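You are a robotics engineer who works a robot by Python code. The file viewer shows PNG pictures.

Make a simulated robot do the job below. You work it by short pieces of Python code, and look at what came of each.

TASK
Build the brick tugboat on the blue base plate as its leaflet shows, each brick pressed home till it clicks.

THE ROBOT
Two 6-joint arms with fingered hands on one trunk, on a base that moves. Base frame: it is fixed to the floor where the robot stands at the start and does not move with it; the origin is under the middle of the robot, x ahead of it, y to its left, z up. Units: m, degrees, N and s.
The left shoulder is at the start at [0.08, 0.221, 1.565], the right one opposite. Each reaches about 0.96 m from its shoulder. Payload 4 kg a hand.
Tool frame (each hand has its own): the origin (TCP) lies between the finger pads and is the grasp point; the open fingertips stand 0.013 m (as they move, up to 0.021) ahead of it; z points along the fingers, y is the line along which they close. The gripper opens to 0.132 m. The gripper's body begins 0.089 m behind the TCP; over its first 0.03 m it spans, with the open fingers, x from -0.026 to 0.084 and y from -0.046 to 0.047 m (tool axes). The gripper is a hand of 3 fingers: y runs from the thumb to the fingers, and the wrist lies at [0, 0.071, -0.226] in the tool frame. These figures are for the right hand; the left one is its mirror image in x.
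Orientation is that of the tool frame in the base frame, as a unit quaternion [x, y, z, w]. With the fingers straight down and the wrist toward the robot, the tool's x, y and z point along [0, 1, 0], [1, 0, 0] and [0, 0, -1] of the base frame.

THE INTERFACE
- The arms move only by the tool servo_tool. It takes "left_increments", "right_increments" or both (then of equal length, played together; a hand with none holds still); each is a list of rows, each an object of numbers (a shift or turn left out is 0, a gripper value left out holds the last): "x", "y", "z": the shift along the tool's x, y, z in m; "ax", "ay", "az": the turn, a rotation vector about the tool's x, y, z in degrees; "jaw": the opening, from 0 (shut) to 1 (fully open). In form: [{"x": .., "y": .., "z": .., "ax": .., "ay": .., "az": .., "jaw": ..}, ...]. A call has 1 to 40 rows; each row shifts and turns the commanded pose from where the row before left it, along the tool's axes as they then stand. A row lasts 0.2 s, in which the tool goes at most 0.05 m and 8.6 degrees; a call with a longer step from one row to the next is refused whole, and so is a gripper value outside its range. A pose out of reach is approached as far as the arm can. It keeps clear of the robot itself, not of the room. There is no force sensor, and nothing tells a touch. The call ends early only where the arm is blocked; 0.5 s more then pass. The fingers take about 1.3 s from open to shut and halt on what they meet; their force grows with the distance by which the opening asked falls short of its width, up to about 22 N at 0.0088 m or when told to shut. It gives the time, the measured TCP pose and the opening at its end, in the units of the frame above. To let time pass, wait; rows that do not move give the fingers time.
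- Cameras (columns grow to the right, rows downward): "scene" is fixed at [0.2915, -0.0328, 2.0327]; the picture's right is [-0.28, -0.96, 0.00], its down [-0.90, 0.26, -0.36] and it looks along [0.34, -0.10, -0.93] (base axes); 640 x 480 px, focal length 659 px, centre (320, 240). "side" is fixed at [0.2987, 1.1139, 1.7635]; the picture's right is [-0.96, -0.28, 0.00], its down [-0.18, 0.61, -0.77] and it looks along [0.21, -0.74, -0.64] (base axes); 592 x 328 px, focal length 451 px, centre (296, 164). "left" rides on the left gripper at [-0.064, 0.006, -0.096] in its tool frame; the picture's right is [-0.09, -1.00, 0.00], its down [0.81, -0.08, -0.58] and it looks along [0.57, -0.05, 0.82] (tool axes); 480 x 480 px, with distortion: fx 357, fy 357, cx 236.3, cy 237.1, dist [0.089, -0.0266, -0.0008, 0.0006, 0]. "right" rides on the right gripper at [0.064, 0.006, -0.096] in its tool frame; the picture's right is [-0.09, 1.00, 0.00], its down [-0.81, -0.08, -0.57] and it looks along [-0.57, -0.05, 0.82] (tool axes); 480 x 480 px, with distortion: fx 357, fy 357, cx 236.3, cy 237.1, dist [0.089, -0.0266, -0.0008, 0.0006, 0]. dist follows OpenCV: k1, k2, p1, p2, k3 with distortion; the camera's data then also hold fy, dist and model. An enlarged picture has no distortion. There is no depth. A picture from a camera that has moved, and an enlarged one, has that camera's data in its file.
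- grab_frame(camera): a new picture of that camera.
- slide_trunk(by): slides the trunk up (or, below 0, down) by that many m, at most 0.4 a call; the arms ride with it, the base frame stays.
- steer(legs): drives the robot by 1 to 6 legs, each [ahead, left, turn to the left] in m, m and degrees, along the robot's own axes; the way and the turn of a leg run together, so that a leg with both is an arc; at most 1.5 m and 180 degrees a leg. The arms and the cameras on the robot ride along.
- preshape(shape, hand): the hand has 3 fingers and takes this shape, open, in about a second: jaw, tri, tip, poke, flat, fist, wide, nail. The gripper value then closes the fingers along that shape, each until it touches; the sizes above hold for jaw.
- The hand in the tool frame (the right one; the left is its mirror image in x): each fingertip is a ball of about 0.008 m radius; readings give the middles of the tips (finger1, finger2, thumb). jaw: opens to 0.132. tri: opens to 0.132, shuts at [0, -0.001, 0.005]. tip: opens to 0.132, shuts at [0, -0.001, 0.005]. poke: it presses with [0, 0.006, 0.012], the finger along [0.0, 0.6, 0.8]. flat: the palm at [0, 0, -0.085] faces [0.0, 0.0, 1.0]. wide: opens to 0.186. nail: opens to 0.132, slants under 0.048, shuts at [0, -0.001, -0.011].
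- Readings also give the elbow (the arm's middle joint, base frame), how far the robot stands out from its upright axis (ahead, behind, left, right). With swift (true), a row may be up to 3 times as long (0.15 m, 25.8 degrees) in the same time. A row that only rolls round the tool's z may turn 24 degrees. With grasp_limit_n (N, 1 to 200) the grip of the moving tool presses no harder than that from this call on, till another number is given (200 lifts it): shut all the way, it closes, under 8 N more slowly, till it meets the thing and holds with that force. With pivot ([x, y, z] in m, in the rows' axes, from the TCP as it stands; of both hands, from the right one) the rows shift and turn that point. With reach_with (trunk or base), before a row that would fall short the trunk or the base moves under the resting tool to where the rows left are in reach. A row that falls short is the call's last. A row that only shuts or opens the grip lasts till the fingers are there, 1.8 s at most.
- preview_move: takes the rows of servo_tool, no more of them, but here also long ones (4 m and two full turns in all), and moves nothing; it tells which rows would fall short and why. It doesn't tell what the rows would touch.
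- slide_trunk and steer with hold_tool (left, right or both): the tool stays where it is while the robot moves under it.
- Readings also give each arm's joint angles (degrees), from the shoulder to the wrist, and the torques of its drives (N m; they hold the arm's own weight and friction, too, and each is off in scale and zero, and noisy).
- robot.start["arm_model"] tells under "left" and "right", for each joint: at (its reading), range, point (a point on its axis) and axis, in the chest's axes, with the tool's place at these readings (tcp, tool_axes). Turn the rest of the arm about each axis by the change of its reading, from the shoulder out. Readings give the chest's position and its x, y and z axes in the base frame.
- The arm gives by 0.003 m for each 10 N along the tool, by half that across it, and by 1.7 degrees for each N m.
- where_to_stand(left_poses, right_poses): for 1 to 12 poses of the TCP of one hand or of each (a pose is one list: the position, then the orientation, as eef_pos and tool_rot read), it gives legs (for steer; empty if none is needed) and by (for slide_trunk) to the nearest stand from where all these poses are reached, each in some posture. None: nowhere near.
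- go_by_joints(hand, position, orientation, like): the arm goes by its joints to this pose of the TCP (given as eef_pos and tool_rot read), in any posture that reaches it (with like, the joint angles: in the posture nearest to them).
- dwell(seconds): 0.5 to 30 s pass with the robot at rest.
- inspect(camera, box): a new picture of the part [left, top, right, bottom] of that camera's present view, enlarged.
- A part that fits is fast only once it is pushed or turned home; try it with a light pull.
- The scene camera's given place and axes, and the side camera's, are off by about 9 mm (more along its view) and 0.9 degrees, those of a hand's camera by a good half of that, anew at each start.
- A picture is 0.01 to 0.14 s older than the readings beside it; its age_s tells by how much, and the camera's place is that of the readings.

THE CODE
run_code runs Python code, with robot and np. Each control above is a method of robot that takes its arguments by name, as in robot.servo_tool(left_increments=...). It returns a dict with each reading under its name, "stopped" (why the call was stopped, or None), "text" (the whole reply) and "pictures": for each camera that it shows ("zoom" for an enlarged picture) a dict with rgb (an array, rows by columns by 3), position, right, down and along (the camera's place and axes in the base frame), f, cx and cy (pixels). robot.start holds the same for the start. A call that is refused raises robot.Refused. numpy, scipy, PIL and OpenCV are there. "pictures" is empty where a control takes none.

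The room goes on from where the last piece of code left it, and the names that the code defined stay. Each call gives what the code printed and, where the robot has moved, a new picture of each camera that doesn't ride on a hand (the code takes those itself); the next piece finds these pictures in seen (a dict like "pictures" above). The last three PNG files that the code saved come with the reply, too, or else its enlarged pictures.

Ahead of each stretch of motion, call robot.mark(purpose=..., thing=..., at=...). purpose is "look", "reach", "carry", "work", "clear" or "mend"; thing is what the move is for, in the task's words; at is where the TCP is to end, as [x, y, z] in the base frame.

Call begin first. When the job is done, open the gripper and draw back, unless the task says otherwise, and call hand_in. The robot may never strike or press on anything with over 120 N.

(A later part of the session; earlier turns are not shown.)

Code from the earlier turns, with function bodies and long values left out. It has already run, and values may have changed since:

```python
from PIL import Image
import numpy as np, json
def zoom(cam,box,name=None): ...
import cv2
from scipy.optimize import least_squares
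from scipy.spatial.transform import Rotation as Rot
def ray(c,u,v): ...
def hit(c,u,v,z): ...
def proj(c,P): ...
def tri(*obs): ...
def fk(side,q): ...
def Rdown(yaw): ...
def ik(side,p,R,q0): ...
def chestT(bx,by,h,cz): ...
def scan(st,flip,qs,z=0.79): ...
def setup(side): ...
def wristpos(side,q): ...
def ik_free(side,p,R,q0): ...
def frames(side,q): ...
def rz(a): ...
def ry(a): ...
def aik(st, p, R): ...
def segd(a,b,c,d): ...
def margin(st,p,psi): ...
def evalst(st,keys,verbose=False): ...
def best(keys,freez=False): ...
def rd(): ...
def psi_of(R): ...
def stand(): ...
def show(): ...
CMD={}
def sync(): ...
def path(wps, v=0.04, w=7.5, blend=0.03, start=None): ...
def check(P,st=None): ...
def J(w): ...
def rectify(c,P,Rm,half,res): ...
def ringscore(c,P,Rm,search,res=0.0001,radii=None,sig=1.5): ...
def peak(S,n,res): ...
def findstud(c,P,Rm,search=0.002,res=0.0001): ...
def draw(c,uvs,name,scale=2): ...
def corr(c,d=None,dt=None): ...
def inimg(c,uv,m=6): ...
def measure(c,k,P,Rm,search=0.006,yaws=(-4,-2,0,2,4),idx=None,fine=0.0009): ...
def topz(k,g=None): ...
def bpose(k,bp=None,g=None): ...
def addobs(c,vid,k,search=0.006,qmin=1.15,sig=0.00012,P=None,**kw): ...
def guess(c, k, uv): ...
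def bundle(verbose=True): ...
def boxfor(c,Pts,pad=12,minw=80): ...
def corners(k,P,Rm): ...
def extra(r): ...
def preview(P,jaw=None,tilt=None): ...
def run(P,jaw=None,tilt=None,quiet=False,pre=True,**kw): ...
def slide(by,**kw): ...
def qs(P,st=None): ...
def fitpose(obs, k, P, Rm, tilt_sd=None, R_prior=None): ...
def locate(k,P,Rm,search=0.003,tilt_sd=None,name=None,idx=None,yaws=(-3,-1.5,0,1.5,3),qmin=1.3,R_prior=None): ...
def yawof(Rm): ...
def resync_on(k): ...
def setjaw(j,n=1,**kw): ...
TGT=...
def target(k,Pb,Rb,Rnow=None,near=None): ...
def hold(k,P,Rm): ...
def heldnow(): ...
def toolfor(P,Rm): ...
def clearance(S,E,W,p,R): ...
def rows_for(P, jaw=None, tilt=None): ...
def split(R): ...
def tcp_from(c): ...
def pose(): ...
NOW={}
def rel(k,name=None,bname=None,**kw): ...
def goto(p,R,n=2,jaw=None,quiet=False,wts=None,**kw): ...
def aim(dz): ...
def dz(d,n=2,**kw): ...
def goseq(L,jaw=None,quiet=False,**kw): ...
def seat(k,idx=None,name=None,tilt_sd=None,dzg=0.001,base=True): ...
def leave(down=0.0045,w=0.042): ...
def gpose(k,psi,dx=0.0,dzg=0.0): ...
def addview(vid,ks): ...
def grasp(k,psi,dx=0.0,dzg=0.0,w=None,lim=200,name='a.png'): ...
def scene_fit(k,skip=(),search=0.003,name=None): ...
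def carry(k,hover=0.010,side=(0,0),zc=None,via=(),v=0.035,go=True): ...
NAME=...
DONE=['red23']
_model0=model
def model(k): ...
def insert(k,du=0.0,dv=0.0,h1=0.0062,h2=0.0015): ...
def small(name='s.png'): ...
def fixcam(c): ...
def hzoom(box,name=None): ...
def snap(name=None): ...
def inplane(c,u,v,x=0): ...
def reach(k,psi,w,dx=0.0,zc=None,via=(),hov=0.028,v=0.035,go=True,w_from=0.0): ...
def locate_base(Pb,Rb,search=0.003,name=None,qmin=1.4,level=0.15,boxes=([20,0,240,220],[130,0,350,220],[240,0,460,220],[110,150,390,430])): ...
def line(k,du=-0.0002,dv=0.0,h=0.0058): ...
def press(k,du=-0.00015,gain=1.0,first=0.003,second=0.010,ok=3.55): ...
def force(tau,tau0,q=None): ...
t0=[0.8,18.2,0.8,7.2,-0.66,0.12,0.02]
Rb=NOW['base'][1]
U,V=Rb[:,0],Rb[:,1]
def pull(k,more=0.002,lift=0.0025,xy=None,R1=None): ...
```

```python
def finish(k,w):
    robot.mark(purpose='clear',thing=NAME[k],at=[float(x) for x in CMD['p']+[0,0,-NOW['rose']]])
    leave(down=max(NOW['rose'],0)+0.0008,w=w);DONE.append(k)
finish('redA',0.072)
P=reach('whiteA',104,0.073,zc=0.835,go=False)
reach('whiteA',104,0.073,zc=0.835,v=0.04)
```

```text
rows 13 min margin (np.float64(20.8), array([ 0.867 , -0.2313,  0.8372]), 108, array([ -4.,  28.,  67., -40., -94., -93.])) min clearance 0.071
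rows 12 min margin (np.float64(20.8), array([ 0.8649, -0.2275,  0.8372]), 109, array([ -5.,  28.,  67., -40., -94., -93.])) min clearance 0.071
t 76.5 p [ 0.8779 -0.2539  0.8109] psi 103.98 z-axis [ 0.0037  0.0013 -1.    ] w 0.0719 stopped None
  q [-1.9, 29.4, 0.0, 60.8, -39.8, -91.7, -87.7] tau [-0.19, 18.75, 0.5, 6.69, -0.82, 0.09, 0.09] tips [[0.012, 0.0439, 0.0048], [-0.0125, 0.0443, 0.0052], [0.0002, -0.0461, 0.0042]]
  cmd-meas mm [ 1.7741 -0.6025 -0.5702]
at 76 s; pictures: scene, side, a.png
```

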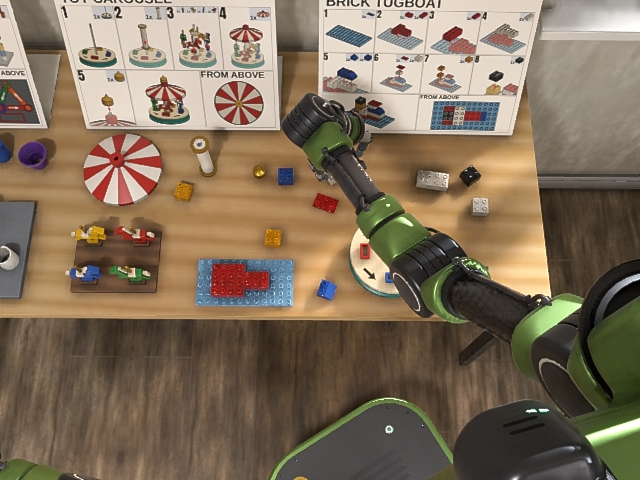

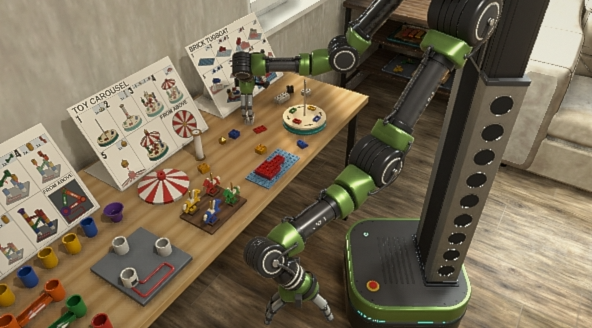

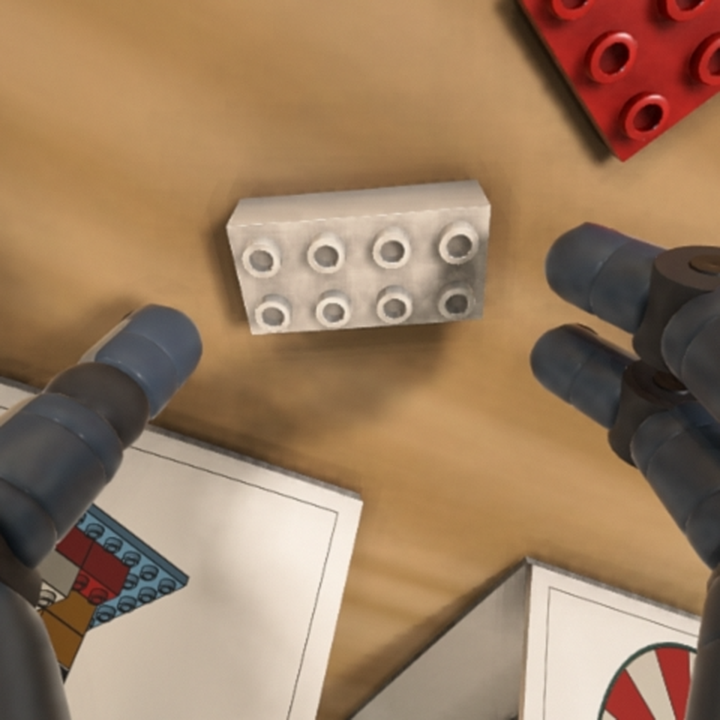

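```python
def skipset():
    s=set()
    for d in DONE:
        x,y,z,a=TGT[d]
        for p in _model0('blue' if d=='slope' else d)@rz(np.radians(a)).T+[x,y,0]:
            i,j=int(round(p[0]/0.016+5.5)),int(round(p[1]/0.016+2.5));s|={(i,j+n) for n in range(0,2+int(z/0.04))}
    return s
LEAN=np.array([0.24,-0.08,-1])
def press(k,du=-0.0001,gain=1.0,first=0.002,second=0.010,ok=3.6):
    Rb=NOW['base'][1];e=NOW['e']/1e3
    robot.mark(purpose='work',thing=NAME[k],at=[float(x) for x in aim(0)[0]])
    o=Rb@np.array([du-e[0],-e[1],0])*gain;p0=CMD['p']+o;R=CMD['R'];NOW['pre']=(p0.copy(),R.copy());D=e[2]-0.003;NOW['t0']=rd()['right_joint torques']
    pc=p0+[0,0,-D];L=Rb@LEAN
    goseq([(p0+[0,0,-0.0003],R),(p0+[0,0,-D*0.6],R),(pc+L*0.001,R),(pc+L*(0.003+first),R)]);print('  F',force(rd()['right_joint torques'],NOW['t0'])[0]);e,a=rel(k)
    if e[2]<ok and max(abs(e[0]),abs(e[1]))<1.6:
        goto(CMD['p']+L*second,R,3);print('  F',force(rd()['right_joint torques'],NOW['t0'])[0]);e,a=rel(k)
    small();return e,a
grasp('whiteA',104,dx=0.0,dzg=-0.001,name='b.png')
scene_fit('base',skip=skipset())
carry('whiteA',hover=0.0085,zc=0.845,v=0.04);
```

```text
whiteA studs 8 err px (0.04, 0.14) q 1.56
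  true-cmd mm [-1.2286  1.3797  0.1649] yaw diff -0.06
  whiteA studs 8 err px (0.04, 0.08) q 1.65
 before closing
  in tool mm [-0.52   -0.1787 -1.7976] up in tool [-0.0021  0.0004 -1.    ] x axis in tool [ 0.0024 -1.     -0.0004]
t 79.8 p [ 0.879  -0.2549  0.782 ] psi 104.04 z-axis [ 0.0034  0.0037 -1.    ] w 0.0575 stopped None
  q [-1.7, 30.4, 0.0, 54.1, -39.9, -87.2, -84.2] tau [0.19, 19.76, 0.19, 6.81, -0.69, -0.03, 0.01] tips [[0.0124, 0.0386, 0.0046], [-0.0129, 0.039, 0.0047], [-0.0003, -0.0367, 0.0027]]
{}
  whiteA studs 8 err px (0.05, 0.16) q 1.59
  in tool mm [-0.5605  0.4189 -2.424 ] up in tool [-0.003   0.0153 -0.9999] x axis in tool [ 0.0047 -0.9999 -0.0153]
  scene base 43 shift mm [ 0.03 -0.29] turn -0.07 err 0.1
rows 12 min margin (np.float64(21.4), array([ 0.861 , -0.2273,  0.845 ]), 113, array([ -5.,  26.,  71., -40., -94., -97.])) min clearance 0.067
t 82.8 p [0.7048 0.0138 0.8143] psi 163.16 z-axis [-0.0094  0.0053 -0.9999] w 0.0575 stopped None
  q [-35.3, 17.7, 0.0, 79.2, -36.3, -81.0, -112.0] tau [0.78, 15.89, 0.85, 7.05, -0.56, 0.3, 0.1] tips [[0.0124, 0.0386, 0.0046], [-0.0129, 0.039, 0.0047], [-0.0003, -0.0367, 0.0027]]
  cmd-meas mm [-0.4406 -0.1909 -0.2383]
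  base studs 28 (on bricks 11) err (0.14, 0.41) P [ 0.6984 -0.0016  0.7713] yaw -106.88 up [0.0013 0.0023 1.    ]
  whiteA studs 8 err px (0.04, 0.11) q 1.51
  in tool mm [-0.7313  0.4294 -2.3735] up in tool [-0.0049  0.0136 -0.9999] x axis in tool [ 0.0032 -0.9999 -0.0136]
  >> offset U,V,up mm [-1.21  1.26  7.04] turn deg [ 0.21  0.   -0.15]
at 83 s; pictures: scene, side, b.png, a.png
```

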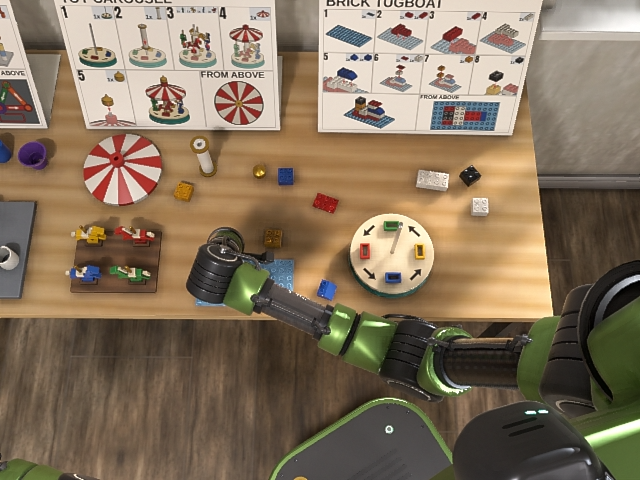

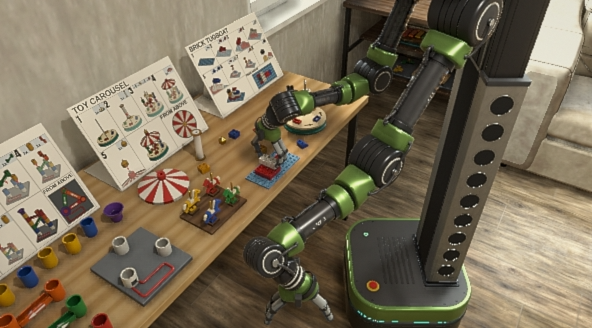

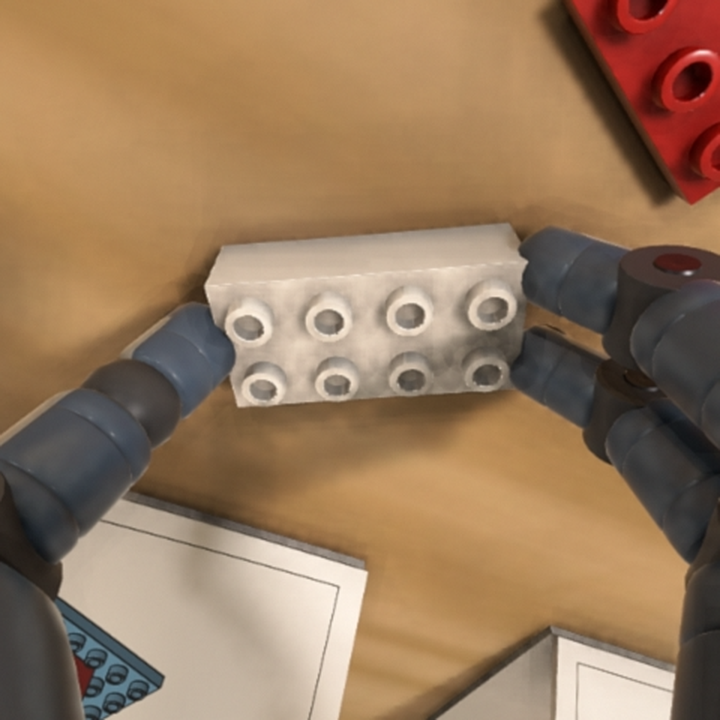

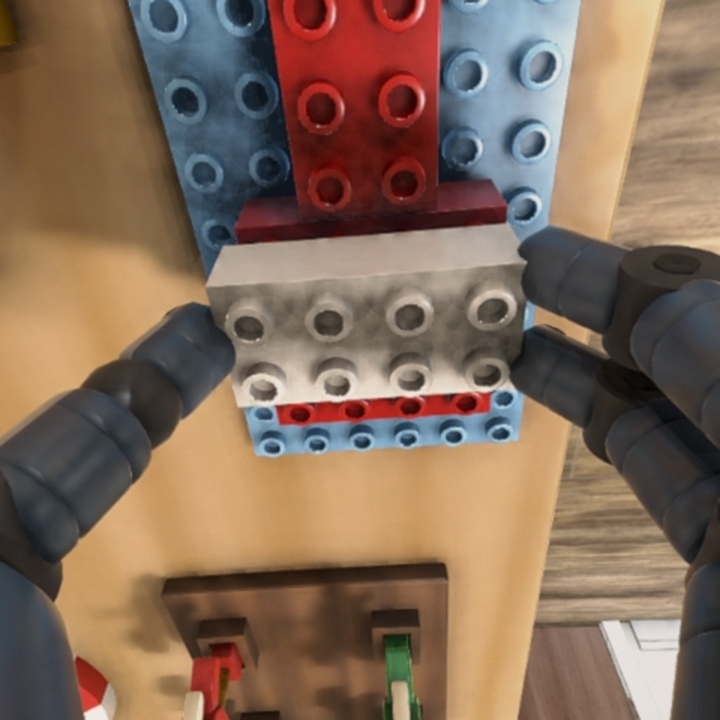

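```python
def place(k,du=-0.0001,tol=0.75,**kw):
    for it in range(2):
        e=NOW['e'];a=NOW['a']
        if max(abs(e[0]-du*1e3),abs(e[1]))<tol and abs(a).max()<0.7 and e[2]<8: break
        e,a=line(k,du=du,h=0.0062)
    if max(abs(NOW['e'][0]-du*1e3),abs(NOW['e'][1]))>1.0: print('not in line');return
    e,a=press(k,du=du,**kw)
    if e[2]<0.35 and abs(a[:2]).max()<0.9: pull(k)
    else: print('NOT HOME')
place('whiteA')
```

```text
t 83.3 p [0.7041 0.0134 0.8126] psi 163.57 z-axis [-0.0177  0.0081 -0.9998] w 0.0575 stopped None
  q [-35.2, 17.6, 0.0, 79.2, -35.7, -80.9, -112.6] tau [0.66, 15.73, 0.84, 7.67, -0.58, 0.29, 0.04] tips [[0.0124, 0.0386, 0.0046], [-0.0129, 0.039, 0.0047], [-0.0003, -0.0367, 0.0027]]
  cmd-meas mm [-1.2601 -0.4304  0.6286]
  base studs 30 (on bricks 12) err (0.15, 0.54) P [ 0.6987 -0.0017  0.7703] yaw -106.90 up [0.0014 0.0009 1.    ]
  whiteA studs 8 err px (0.04, 0.21) q 1.49
  in tool mm [-0.7418  0.4326 -2.3629] up in tool [-0.0042  0.0144 -0.9999] x axis in tool [ 0.0037 -0.9999 -0.0144]
  >> offset U,V,up mm [-0.63  0.37  6.25] turn deg [-0.21 -0.    0.25]
t 84.4 p [0.7027 0.0129 0.8102] psi 163.68 z-axis [-0.0124  0.01   -0.9999] w 0.0575 stopped None
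  q [-35.2, 17.3, 0.0, 79.1, -35.8, -80.3, -112.2] tau [0.85, 10.28, 0.75, 3.5, 0.01, -0.3, -0.06] tips [[0.0124, 0.0386, 0.0046], [-0.0129, 0.039, 0.0047], [-0.0003, -0.0367, 0.0027]]
  cmd-meas mm [-1.0966 -1.3877 -5.2467]
  F [ 1.1849 -0.4578 -9.9435]
  base studs 33 (on bricks 13) err (0.12, 0.63) P [ 0.6988 -0.0016  0.7708] yaw -106.90 up [0.0001 0.0018 1.    ]
  whiteA studs 8 err px (0.04, 0.17) q 1.53
  in tool mm [-0.8714  0.4431 -2.908 ] up in tool [-0.0092  0.0151 -0.9998] x axis in tool [ 0.003  -0.9999 -0.0152]
  >> offset U,V,up mm [ 0.24 -0.84  4.  ] turn deg [-0.   -0.08  0.4 ]
NOT HOME
at 84 s; pictures: scene, side, s.png
```

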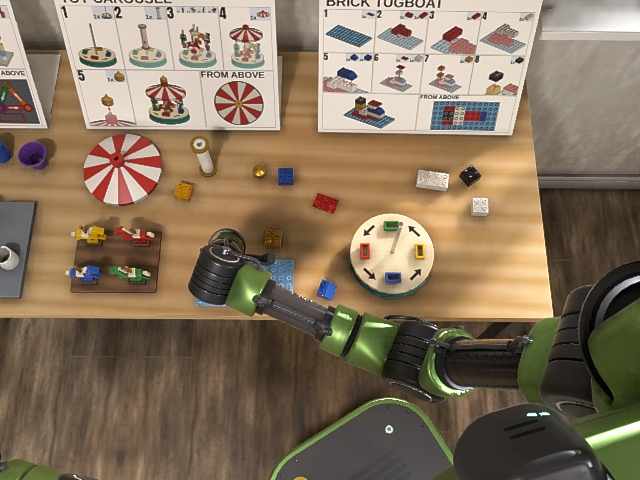

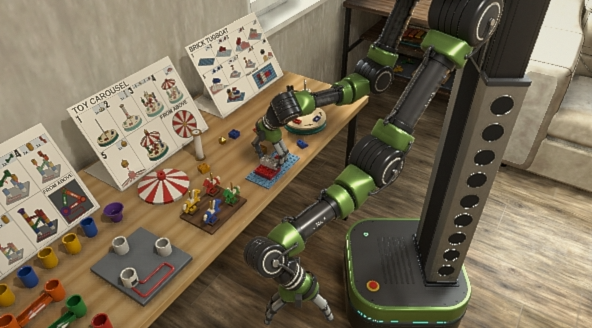

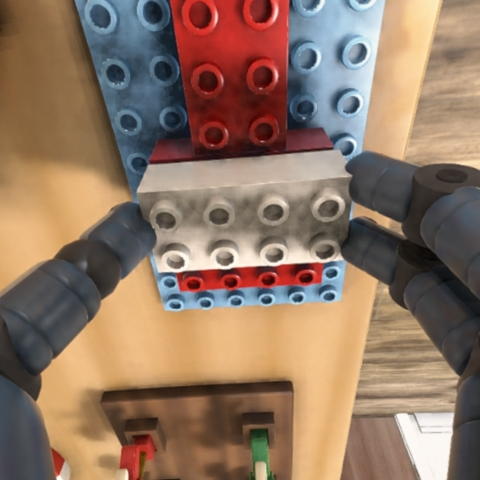

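```python
def drive(k,total=0.015):
    Rb=NOW['base'][1];L=Rb@LEAN;R=CMD['R'];p0=CMD['p'].copy();NOW['pre']=(p0.copy(),R.copy())
    robot.mark(purpose='work',thing=NAME[k],at=[float(x) for x in aim(0)[0]])
    goseq([(p0+L*total*f,R) for f in(0.2,0.5,0.8,1)]);print('  F',force(rd()['right_joint torques'],NOW['t0'])[0]);e,a=rel(k);small()
    return e,a
Rb=NOW['base'][1];e=NOW['e']/1e3
pp,Rp=NOW['pre'];R1=Rot.from_rotvec(Rb@np.radians([0,0,-0.35])).as_matrix()@Rp
zt=pose()[0][2]+0.0005+0.0005
p1=np.array([pp[0],pp[1],zt])+Rb@np.array([-0.0002,0.0009,0])
robot.mark(purpose='mend',thing='white 2x4 brick',at=[float(x) for x in p1])
goseq([(p1,R1),(p1,R1),(p1+[0,0,-0.0015],R1)]);e,a=rel('whiteA');print(force(rd()['right_joint torques'],NOW['t0'])[0])
if e[2]<3.7:
    e,a=drive('whiteA')
    if e[2]<0.35 and abs(a[:2]).max()<0.9: pull('whiteA')
small()
```

```text
t 85.3 p [0.7048 0.013  0.8097] psi 163.11 z-axis [-0.012   0.0119 -0.9999] w 0.0577 stopped None
  q [-35.2, 17.4, 0.0, 79.1, -35.9, -80.7, -111.8] tau [0.45, 15.42, 0.9, 6.68, -0.58, 0.25, 0.07] tips [[0.0124, 0.0386, 0.0046], [-0.0129, 0.039, 0.0047], [-0.0003, -0.0367, 0.0027]]
  cmd-meas mm [-1.5651 -0.5632 -0.0106]
  base studs 31 (on bricks 12) err (0.14, 0.78) P [ 0.7    -0.0015  0.7702] yaw -107.16 up [-0.0005 -0.0007  1.    ]
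  whiteA studs 8 err px (0.02, 0.25) q 1.45
  in tool mm [-0.7528  0.4466 -2.4382] up in tool [-0.0013  0.0148 -0.9999] x axis in tool [ 0.0031 -0.9999 -0.0148]
  >> offset U,V,up mm [-0.11 -0.05  3.58] turn deg [-0.03  0.33  0.09]
[-0.0995  0.5223 -2.0026]
t 86.4 p [0.7036 0.0118 0.8051] psi 163.06 z-axis [-0.008   0.0176 -0.9998] w 0.0577 stopped None
  q [-35.1, 17.3, 0.0, 78.2, -36.0, -79.4, -111.0] tau [1.16, 3.89, 0.37, -1.66, 0.4, -0.6, -0.09] tips [[0.012, 0.0364, 0.0051], [-0.012, 0.0371, 0.0052], [-0.0003, -0.0367, 0.0027]]
  cmd-meas mm [ -2.509   -2.357  -10.3535]
  F [  1.3984   1.4126 -23.3765]
  base studs 29 (on bricks 11) err (0.14, 0.75) P [ 0.6988 -0.0028  0.7708] yaw -107.24 up [0.0012 0.0009 1.    ]
  whiteA studs 8 err px (0.06, 0.25) q 1.44
  in tool mm [-0.9231  0.2018 -4.0039] up in tool [-0.0164  0.0103 -0.9998] x axis in tool [ 0.0037 -0.9999 -0.0103]
  >> offset U,V,up mm [-0.16 -0.   -0.12] turn deg [-0.09 -0.04  0.07]
t 87.9 p [0.7042 0.0107 0.8077] psi 163.02 z-axis [-0.0133  0.0089 -0.9999] w 0.0578 stopped None
  q [-35.1, 17.2, 0.0, 78.9, -35.9, -80.3, -111.7] tau [0.17, 16.22, 0.6, 8.36, -0.79, 0.11, 0.02] tips [[0.012, 0.0364, 0.0051], [-0.012, 0.0371, 0.0052], [-0.0003, -0.0367, 0.0027]]
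  cmd-meas mm [-0.9436  1.7618  0.8512]
  base studs 32 (on bricks 12) err (0.11, 0.73) P [ 0.6995 -0.004   0.7723] yaw -107.28 up [-0.0001  0.0026  1.    ]
  whiteA studs 8 err px (0.06, 0.22) q 1.51
  in tool mm [-0.7662  0.1685 -2.8742] up in tool [-0.0093  0.0146 -0.9999] x axis in tool [ 0.0036 -0.9999 -0.0146]
  >> offset U,V,up mm [-0.15 -0.   -0.07] turn deg [-0.09 -0.13  0.09]
  plate rose under the brick, mm 1.5
at 88 s; pictures: scene, side, s.png
```

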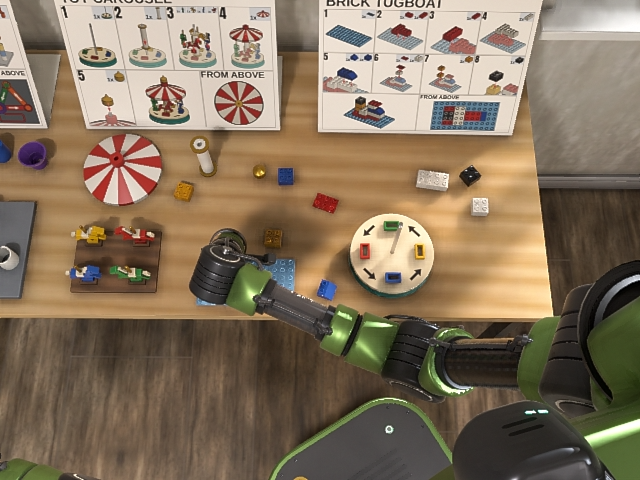

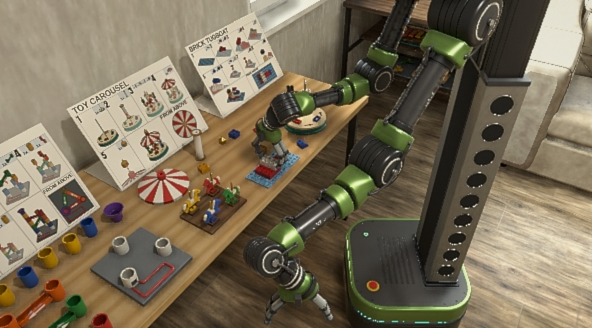

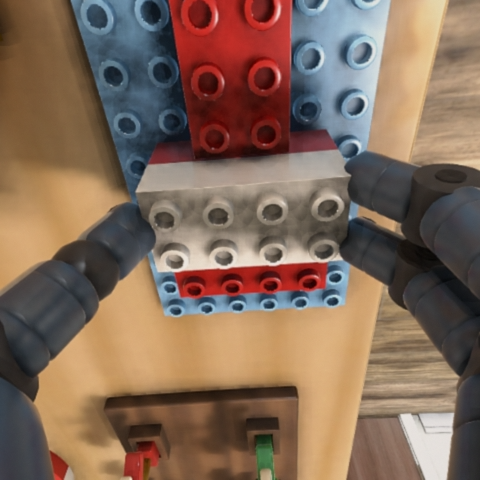

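```python
LEAN=np.array([0.2,-0.08,-1])
finish('whiteA',0.072)
via=[([0.815,-0.19,0.875],160),([0.825,-0.36,0.875],156)]
P=reach('whiteB',154,0.046,dx=-0.007,zc=0.85,via=via,go=False,v=0.045);qs(P);print(preview(P))
```

```text
rows 14 min margin (np.float64(12.6), array([ 0.8062, -0.4266,  0.8294]), 154, array([  22.,    7.,   96.,  -13.,  -65., -159.])) min clearance 0.068
[0.7053 0.0119 0.824 ] 163 [ -35.   18.   80.  -37.  -82. -113.] 0.173
[ 0.7148 -0.0057  0.8519] 163 [ -33.   17.   86.  -36.  -85. -117.] 0.167
[ 0.735  -0.0428  0.8568] 162 [ -28.   15.   89.  -35.  -84. -122.] 0.158
[ 0.7552 -0.0799  0.8614] 162 [ -23.   14.   92.  -33.  -82. -126.] 0.141
[ 0.7753 -0.117   0.866 ] 161 [ -18.   13.   93.  -31.  -81. -130.] 0.119
[ 0.7955 -0.1542  0.8706] 161 [ -13.   13.   94.  -29.  -79. -135.] 0.106
[ 0.8129 -0.1926  0.8744] 160 [  -8.   14.   95.  -27.  -78. -139.] 0.096
[ 0.8176 -0.2347  0.875 ] 159 [  -3.   12.   97.  -24.  -77. -143.] 0.083
[ 0.8201 -0.2772  0.875 ] 158 [   2.   11.   98.  -22.  -76. -146.] 0.075
[ 0.8226 -0.3196  0.875 ] 157 [   8.   10.   99.  -20.  -74. -150.] 0.073
[ 0.8228 -0.3617  0.8713] 156 [  13.   10.   99.  -17.  -73. -154.] 0.076
[ 0.814  -0.399   0.8533] 155 [  18.    8.   98.  -15.  -69. -157.] 0.077
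[ 0.8062 -0.4266  0.8294] 154 [  22.    7.   96.  -13.  -65. -159.] 0.077
[ 0.8059 -0.4276  0.8104] 154 [  22.    7.   93.  -14.  -62. -159.] 0.068
every row is in reach
right fingertips at the last pose, as now bent (base frame): [[0.76, -0.418, 0.806], [0.77, -0.396, 0.806], [0.845, -0.446, 0.808]]
at 89 s; pictures: scene, side
```

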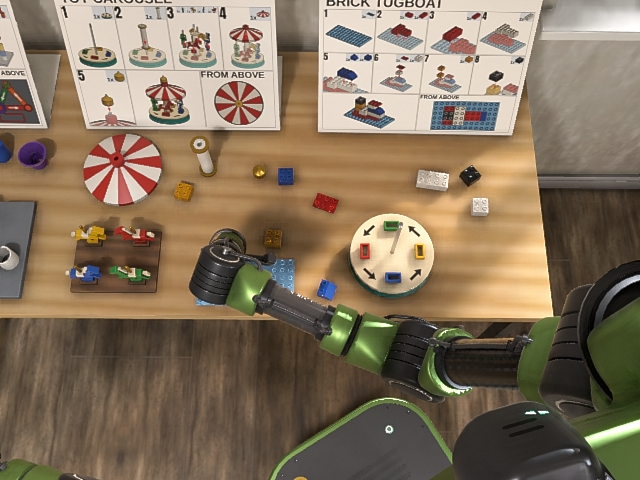

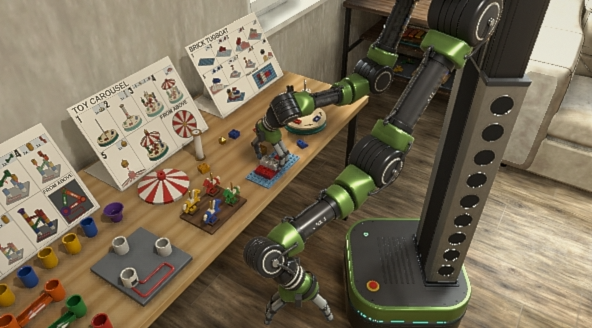

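```python
reach('whiteB',154,0.046,dx=-0.007,zc=0.85,via=via,v=0.045,w_from=0.25)
grasp('whiteB',154,dx=-0.007,dzg=-0.0015,w=0.043,name='b.png')
scene_fit('base',skip=skipset())
```

```text
rows 14 min margin (np.float64(12.6), array([ 0.8062, -0.4266,  0.8294]), 154, array([  22.,    7.,   96.,  -13.,  -65., -159.])) min clearance 0.068
t 92.7 p [ 0.8059 -0.4278  0.8125] psi 154.19 z-axis [ 0.003   0.0025 -1.    ] w 0.0461 stopped None
  q [21.8, 6.1, 0.0, 94.3, -13.4, -62.5, -158.7] tau [-0.6, 11.71, 0.49, 7.46, -0.44, 0.64, 0.11] tips [[0.0116, 0.0304, 0.0054], [-0.0118, 0.0311, 0.0049], [0.0001, -0.0319, 0.0045]]
  cmd-meas mm [-0.0504  0.2311 -2.1573]
  whiteB studs 8 err px (0.11, 0.23) q 1.43
  true-cmd mm [ 1.1315 -0.4653  1.5418] yaw diff -0.02
  whiteB studs 8 err px (0.07, 0.28) q 1.49
 before closing
  in tool mm [ 7.3034 -0.8481 -2.6171] up in tool [-0.0043 -0.0047 -1.    ] x axis in tool [ 1.     -0.0018 -0.0043]
t 95.4 p [ 0.805  -0.4265  0.7808] psi 154.27 z-axis [ 0.0031  0.003  -1.    ] w 0.0293 stopped None
  q [21.6, 5.7, 0.0, 89.5, -14.3, -57.3, -157.1] tau [0.58, 12.01, 0.51, 8.14, -0.4, 0.54, 0.1] tips [[0.0118, 0.021, 0.0046], [-0.0122, 0.0212, 0.005], [-0.0001, -0.0216, 0.0028]]
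{}
  whiteB studs 8 err px (0.06, 0.24) q 1.45
  in tool mm [ 7.1301 -0.4754 -3.7428] up in tool [-0.0127  0.0316 -0.9994] x axis in tool [ 0.9999 -0.0057 -0.0129]
  scene base 43 shift mm [ 0.14 -1.57] turn -0.22 err 0.11
at 95 s; pictures: scene, side, a.png, b.png
```

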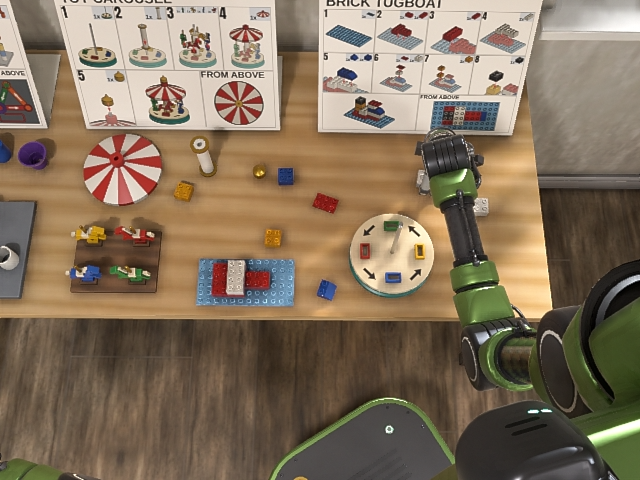

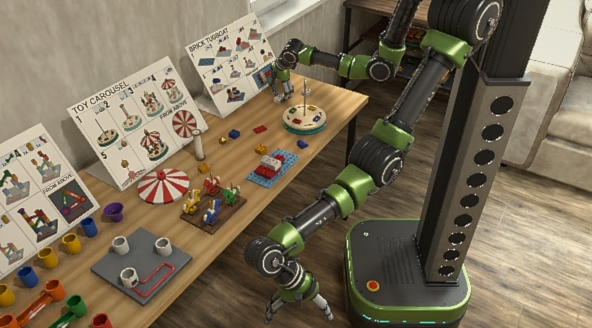

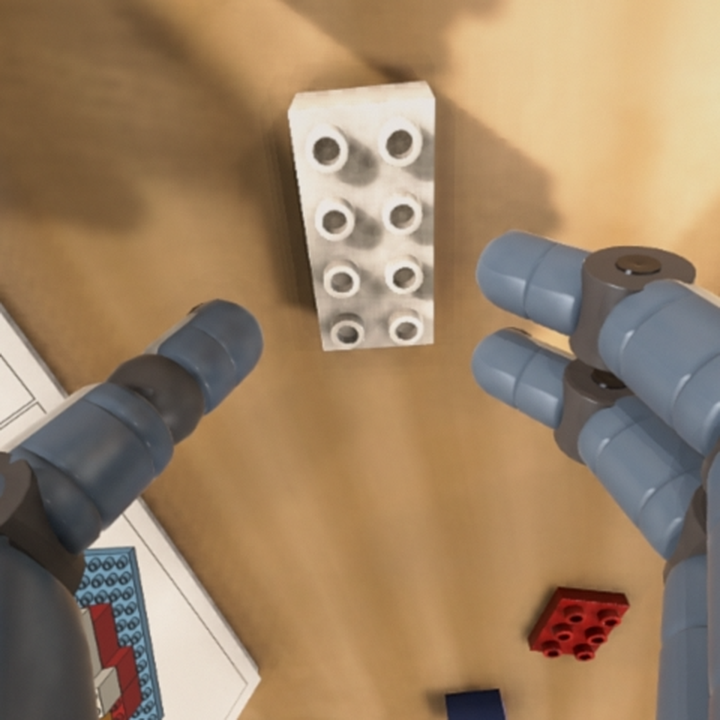

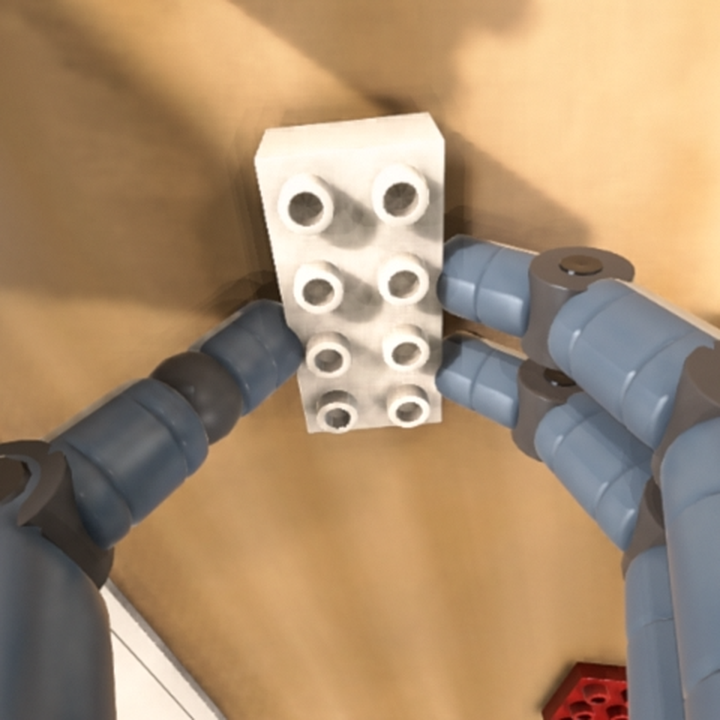

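```python
def engage(k,du=-0.0001,first=True):
    robot.mark(purpose='carry',thing=NAME[k],at=[float(x) for x in aim(0)[0]])
    if first:
        Rb=NOW['base'][1];p1,R1=aim(0.0058);p1=p1+Rb[:,0]*du
        goseq([((CMD['p']+p1)/2,R1),(p1,R1),(p1,R1)],quiet=True);rel(k)
    NOW['t0']=rd()['right_joint torques']
    Rb=NOW['base'][1];e=NOW['e']/1e3;a=NOW['a'];err=np.array([du-e[0],-e[1],0])
    if abs(err).max()>0.0013: small();print('not in line');return False
    R=Rot.from_rotvec(Rb@np.radians(-a*0.4)).as_matrix()@CMD['R'];p0=CMD['p']+Rb@err*0.55;D=e[2]-0.0024
    goseq([(p0+[0,0,-D*f],R) for f in(0.1,0.55,1)],quiet=True);e,a=rel(k);print('  F',force(rd()['right_joint torques'],NOW['t0'])[0])
    small();return e[2]<3.75
def home(k,total=0.015):
    e,a=drive(k,total)
    if e[2]<0.35 and abs(a[:2]).max()<0.9: pull(k);return True
    print('NOT HOME');return False
carry('whiteB',hover=0.009,side=(0.0035,0),zc=0.86,via=[([0.825,-0.36,0.87],156),([0.815,-0.19,0.87],160)],v=0.045)
ok=engage('whiteB',du=0.0)
if ok: home('whiteB')
```

```text
rows 14 min margin (np.float64(12.1), array([ 0.805 , -0.4264,  0.8395]), 155, array([  21.,    7.,   98.,  -13.,  -66., -160.])) min clearance 0.063
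t 98.8 p [ 0.6905 -0.0293  0.8143] psi 162.28 z-axis [-0.0237  0.0172 -0.9996] w 0.0292 stopped None
  q [-32.9, 11.2, 0.0, 88.4, -34.6, -82.4, -114.9] tau [1.48, 13.41, 0.64, 7.55, -0.52, 0.26, 0.09] tips [[0.0118, 0.021, 0.0046], [-0.0122, 0.0212, 0.005], [-0.0001, -0.0216, 0.0028]]
  cmd-meas mm [ 0.3288 -0.1913 -0.9143]
  base studs 31 (on bricks 8) err (0.17, 0.94) P [ 0.6996 -0.0032  0.7711] yaw -107.22 up [-0.0019 -0.0028  1.    ]
  whiteB studs 8 err px (0.07, 0.15) q 1.48
  in tool mm [ 6.9452 -0.4523 -3.7173] up in tool [-0.0174  0.0357 -0.9992] x axis in tool [ 0.9998 -0.0057 -0.0176]
  >> offset U,V,up mm [ 2.5  -0.4   8.56] turn deg [ 0.39 -0.66 -0.15]
  base studs 34 (on bricks 8) err (0.17, 0.9) P [ 0.6998 -0.0025  0.7708] yaw -107.20 up [-0.0012 -0.0026  1.    ]
  whiteB studs 8 err px (0.06, 0.11) q 1.51
  in tool mm [ 6.9271 -0.4649 -3.6936] up in tool [-0.0164  0.0347 -0.9993] x axis in tool [ 0.9998 -0.0055 -0.0166]
  >> offset U,V,up mm [ 0.58 -1.09  5.82] turn deg [-0.2   0.45  0.31]
  base studs 33 (on bricks 8) err (0.13, 0.7) P [ 0.6981 -0.0036  0.7714] yaw -107.18 up [-0.0003 -0.0026  1.    ]
  whiteB studs 8 err px (0.04, 0.15) q 1.46
  in tool mm [ 6.8706 -0.8779 -3.7505] up in tool [-0.0152  0.0275 -0.9995] x axis in tool [ 0.9999 -0.0053 -0.0153]
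  >> offset U,V,up mm [-0.23  0.16  3.23] turn deg [-0.54 -0.01 -0.04]
  F [ 1.2311  0.4445 -3.3291]
t 101.8 p [ 0.6931 -0.0273  0.8031] psi 162.53 z-axis [-0.0207  0.0355 -0.9992] w 0.0307 stopped None
  q [-32.4, 11.1, 0.0, 86.5, -34.0, -79.9, -113.7] tau [1.63, 0.55, 0.85, -2.01, 0.38, -0.99, -0.21] tips [[0.0122, 0.0208, 0.0038], [-0.0123, 0.0214, 0.0039], [0.0003, -0.021, 0.003]]
  cmd-meas mm [ -2.5979  -2.2426 -10.8133]
  F [  3.0454   0.0812 -24.1199]
  base studs 33 (on bricks 8) err (0.16, 1.17) P [ 0.7006 -0.0033  0.7706] yaw -107.22 up [-0.001  -0.0028  1.    ]
  whiteB studs 8 err px (0.05, 0.14) q 1.51
  in tool mm [ 6.6483  0.1079 -5.8305] up in tool [-0.0261  0.0286 -0.9992] x axis in tool [ 0.9996 -0.0039 -0.0262]
  >> offset U,V,up mm [-0.23 -0.02 -0.21] turn deg [-0.1  -0.08 -0.03]
t 103.4 p [ 0.6907 -0.0268  0.8052] psi 162.47 z-axis [-0.0312  0.0269 -0.9992] w 0.0307 stopped None
  q [-32.6, 11.2, 0.0, 87.0, -33.9, -81.0, -114.3] tau [0.33, 15.05, 0.56, 7.15, -0.73, 0.25, 0.06] tips [[0.0122, 0.0223, 0.0051], [-0.0119, 0.0223, 0.0043], [0.0003, -0.021, 0.003]]
  cmd-meas mm [ 1.8915 -0.2437  1.37  ]
  base studs 35 (on bricks 8) err (0.15, 0.85) P [ 0.6978 -0.0032  0.7712] yaw -107.33 up [0.0003 0.0081 1.    ]
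  whiteB studs 8 err px (0.04, 0.16) q 1.54
  in tool mm [ 6.8098  0.5366 -4.5766] up in tool [-0.0252  0.0381 -0.999 ] x axis in tool [ 0.9997 -0.0027 -0.0253]
  >> offset U,V,up mm [-0.15 -0.02 -0.12] turn deg [-0.11 -0.07 -0.02]
  plate rose under the brick, mm 0.9
at 103 s; pictures: scene, side, a.png, s.png
```

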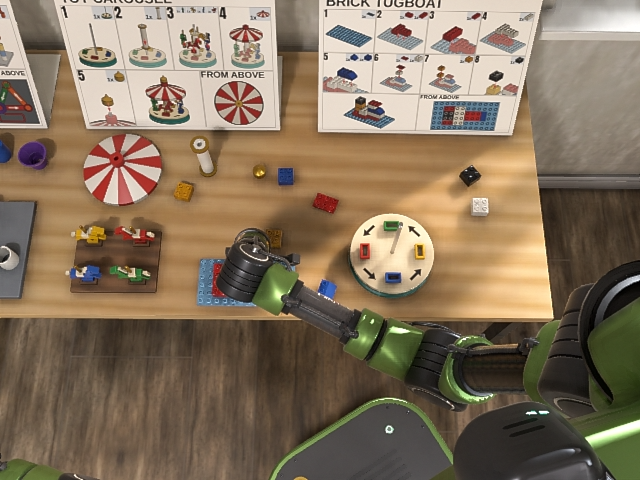

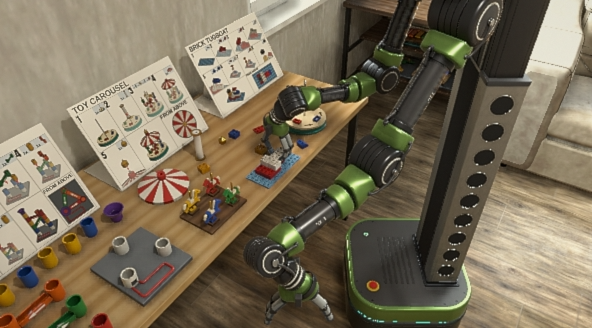

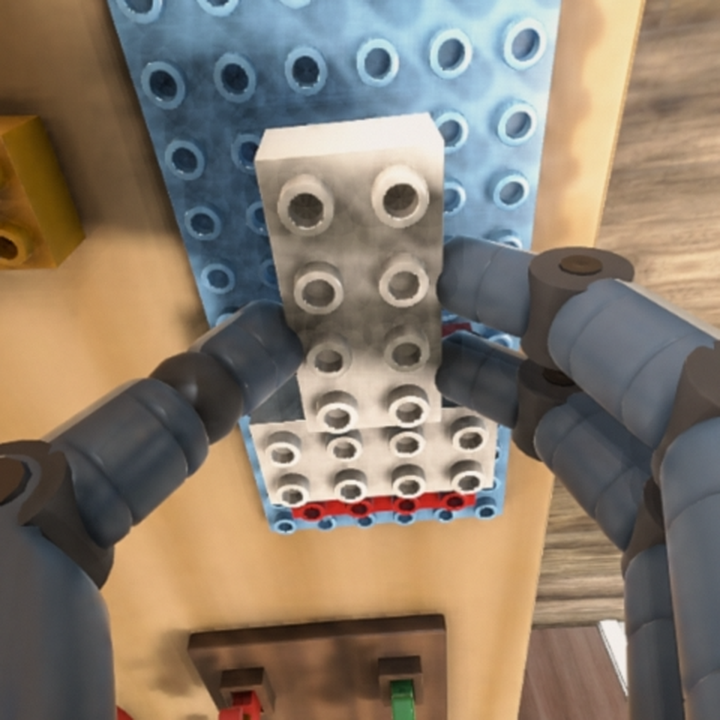

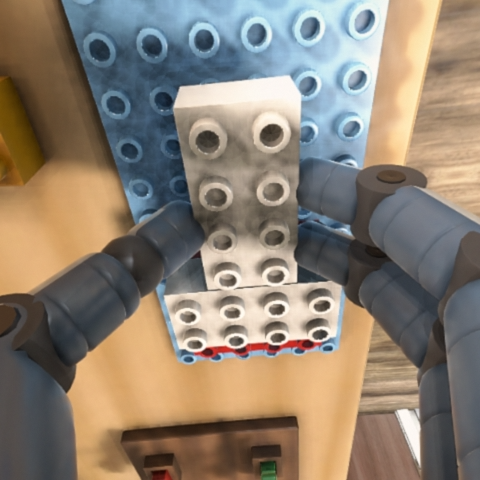

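```python
finish('whiteB',0.042)
reach('slope',144,0.046,dx=-0.003,zc=0.842,hov=0.024)
c=snap();zs_=hzoom(boxfor(c,corners('slope',*bpose('slope')),pad=22),'b.png')
```

```text
rows 7 min margin (np.float64(21.0), array([ 0.6454, -0.1337,  0.8415]), 147, array([ -28.,   -2.,  108.,  -39.,  -94., -110.])) min clearance 0.089
t 106.9 p [ 0.6373 -0.1507  0.8086] psi 144.09 z-axis [ 0.0024 -0.0008 -1.    ] w 0.0452 stopped None
  q [-28.1, -4.7, 0.0, 105.6, -39.3, -91.2, -105.3] tau [-0.12, 7.39, 0.46, 7.11, -0.77, 0.23, 0.13] tips [[0.0124, 0.0298, 0.0056], [-0.0117, 0.0296, 0.0051], [-0.0001, -0.0314, 0.0044]]
  cmd-meas mm [ 1.0456  0.5781 -2.1825]
at 107 s; pictures: scene, side, a.png, b.png
```

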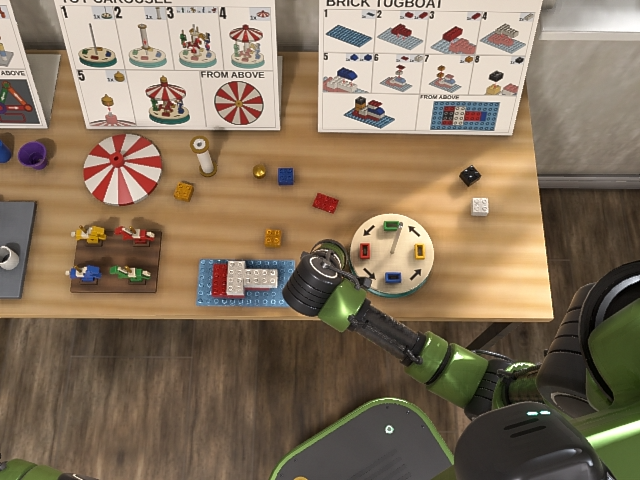

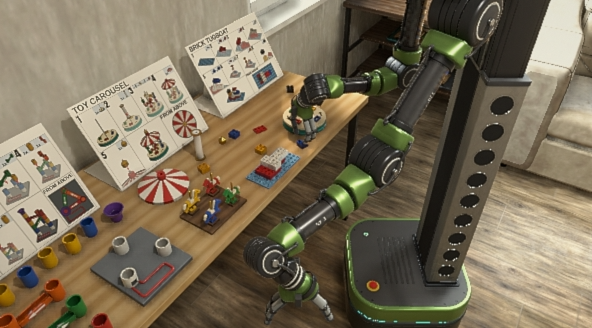

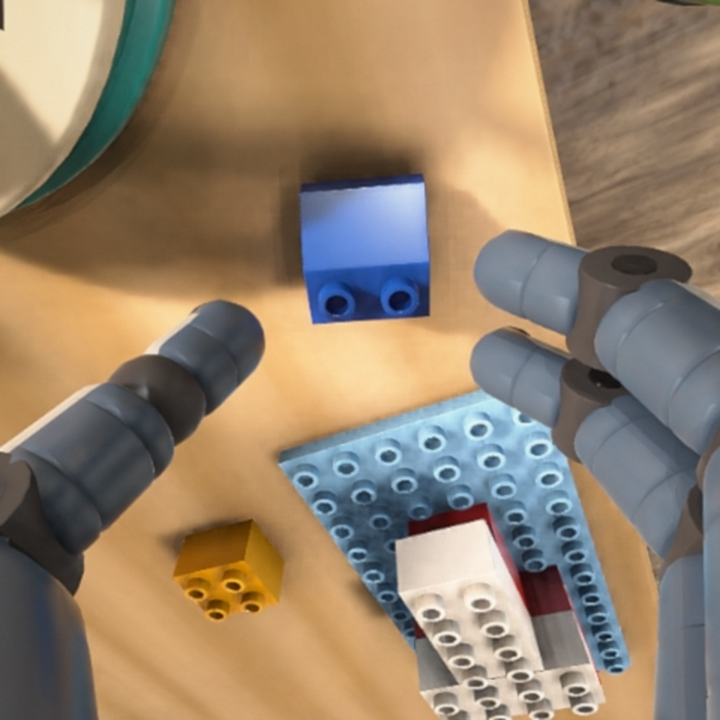

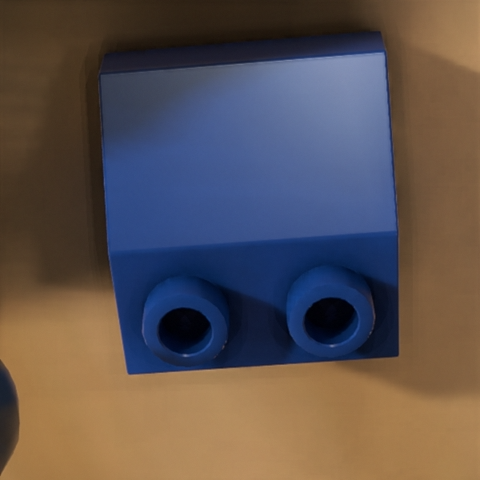

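```python
def slope_edges(hw,lip,xr=0.0):
    zt,zb=-0.0045,-0.0237;zl=zb+lip;E=[]
    E+=[((xr,-hw,zt),(xr,hw,zt)),((hw,-hw,zl),(hw,hw,zl)),((hw,-hw,zb),(hw,hw,zb)),((-hw,-hw,zt),(-hw,hw,zt))]
    for s in(-1,1): E+=[((xr,s*hw,zt),(hw,s*hw,zl)),((-hw,s*hw,zt),(xr,s*hw,zt))]
    return np.array(E)
def edge_obs(cc,E,P,Rm,rng=6,n=12):
    im=np.sqrt(cc['rgb'].astype(np.float32)+4);im=cv2.GaussianBlur(im,(0,0),0.9);out=[]
    for j,(a,b) in enumerate(E):
        ua,ub=proj(cc,np.array([P+Rm@a,P+Rm@b]));t=(ub-ua)/np.linalg.norm(ub-ua);nn=np.array([-t[1],t[0]])
        for f in np.linspace(0.08,0.92,n):
            u=proj(cc,P+Rm@(a+(b-a)*f))[0]
            if not inimg(cc,u,rng+3): continue
            s=np.arange(-rng-1,rng+1.01,0.25);g=np.arange(-3,4)
            xy=(u-0.5+s[:,None,None]*nn+g[None,:,None]*t).astype(np.float32)
            pr=cv2.remap(im,xy[...,0],xy[...,1],cv2.INTER_LINEAR).mean(1);d=np.linalg.norm(pr[4:]-pr[:-4],axis=1);i=d.argmax()
            if 0<i<len(d)-1 and d[i]>0.25: out.append((j,u+nn*s[i+2]))
    return out
def edge_res(cc,E,P,Rm,obs):
    uv=proj(cc,E.reshape(-1,3)@Rm.T+P).reshape(-1,2,2);r=[]
    for j,u in obs:
        t=uv[j,1]-uv[j,0];t/=np.linalg.norm(t);r.append((u-uv[j,0])@np.array([-t[1],t[0]]))
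    return np.array(r)
SL=[0.0159,0.006,0.0]
def fit_slope(z,P,Rm,shape=False,level=None,name=None,search=0.003):
    cc=corr(z);M=model('slope');sl=np.array(SL)
    for it,rng in enumerate((10,5,3)):
        m=measure(cc,'slope',P,Rm,search if it==0 else 0,yaws=(-2,0,2),fine=0.001)
        if it==0: P,Rm,_=fitpose([(cc,i,uv) for i,uv,q in m],'slope',P,Rm,0.3)
        eo=edge_obs(cc,slope_edges(*sl),P,Rm,rng)
        def f(x):
            R2=Rot.from_rotvec(x[3:6]).as_matrix()@Rm;P2=P+x[:3]
            r=[edge_res(cc,slope_edges(*(sl+x[6:] if shape else sl)),P2,R2,eo)/0.8]+[(proj(cc,P2+R2@M[i])[0]-uv)/0.25 for i,uv,q in m]
            if level: r.append(R2[:2,2]/np.radians(level))
            return np.concatenate(r+[x[6:]/0.01])
        s=least_squares(f,np.zeros(9),x_scale=1e-3,loss='cauchy',f_scale=1.0)
        P=P+s.x[:3];Rm=Rot.from_rotvec(s.x[3:6]).as_matrix()@Rm
        if shape: sl=sl+s.x[6:]
    print('  slope edges',len(eo),'median px',np.median(abs(s.fun[:len(eo)]*0.8)).round(2),'studs',(s.fun[len(eo):len(eo)+4]*0.25).round(2),sl if shape else '')
    if name:
        im=z['rgb'].copy()
        for a,b in slope_edges(*sl):
            u=((proj(cc,np.array([P+Rm@a,P+Rm@b]))-0.5)*16).astype(int);cv2.line(im,tuple(map(int,u[0])),tuple(map(int,u[1])),(0,255,0),1,cv2.LINE_AA,4)
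        Image.fromarray(im).save(name)
    return P,Rm,sl
P,Rm,sl=fit_slope(zs_,*bpose('slope'),shape=True,level=0.1,name='a.png');print(P,bpose('slope')[0],yawof(Rm))
SL=list(sl);P,Rm,_=fit_slope(zs_,P,Rm);print(P,Rm[:,2])
_locate0=locate
def locate(k,P,Rm,name=None,**kw):
    if k!='slope': return _locate0(k,P,Rm,name=name,**kw)
    z=hzoom(boxfor(snap(),corners(k,P,Rm),pad=22));P,Rm,_=fit_slope(z,P,Rm,level=kw.get('tilt_sd'),name=name);return P,Rm
```

```text
slope edges 95 median px 0.3 studs [-0.23  0.15  0.08  0.78] [0.0158 0.0074 0.0002]
[ 0.6359 -0.1531  0.7828] [ 0.6365 -0.1526  0.7824] -125.61117626985838
  slope edges 96 median px 0.28 studs [-0.25  0.08  0.02  0.68] 
[ 0.6359 -0.1532  0.7828] [-0.0004 -0.0037  1.    ]
at 107 s; pictures: a.png
```

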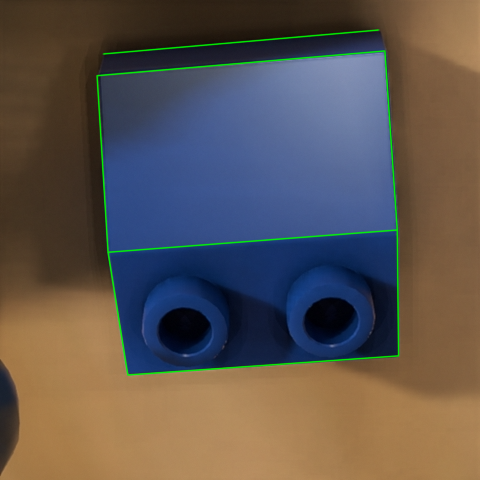

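```python
cc=corr(zs_)
pts=np.array([(100.3,75.5),(385.5,51.5),(104.5,54),(381,31),(109,252),(398,231),(128,374.5),(399,356)])
m=measure(cc,'slope',P,Rm,0)
def cs(hw,lip,xr):
    zt,zb=-0.0045,-0.0237;return np.array([(hw,hw,zb+lip),(hw,-hw,zb+lip),(hw,hw,zb),(hw,-hw,zb),(xr,hw,zt),(xr,-hw,zt),(-hw,hw,zt),(-hw,-hw,zt)])
def f(x):
    R2=Rot.from_rotvec(x[3:6]).as_matrix()@Rm;P2=P+x[:3]
    return np.concatenate([(proj(cc,cs(*x[6:])@R2.T+P2)-pts).ravel()]+[(proj(cc,P2+R2@model('slope')[i])[0]-uv)*2 for i,uv,q in m]+[R2[:2,2]/0.002])
s=least_squares(f,np.r_[np.zeros(6),0.0158,0.007,0],x_scale=1e-3);print(s.x,s.fun.round(1))
Image.fromarray(zs_['rgb'][10:270,80:230]).resize((600,1040),Image.BICUBIC).save('a.png')
```

```text
[ 0.      0.0002 -0.0003 -0.0027  0.0006 -0.0054  0.0158  0.0073  0.0001] [-1.4 -0.7  0.5  0.1  0.4 -0.5 -1.  -0.   0.2 -0.1 -0.3  0.1  0.1 -0.5 -0.7  0.1 -0.1  0.4  1.2  0.3  0.1 -0.5]
at 107 s; pictures: a.png
```

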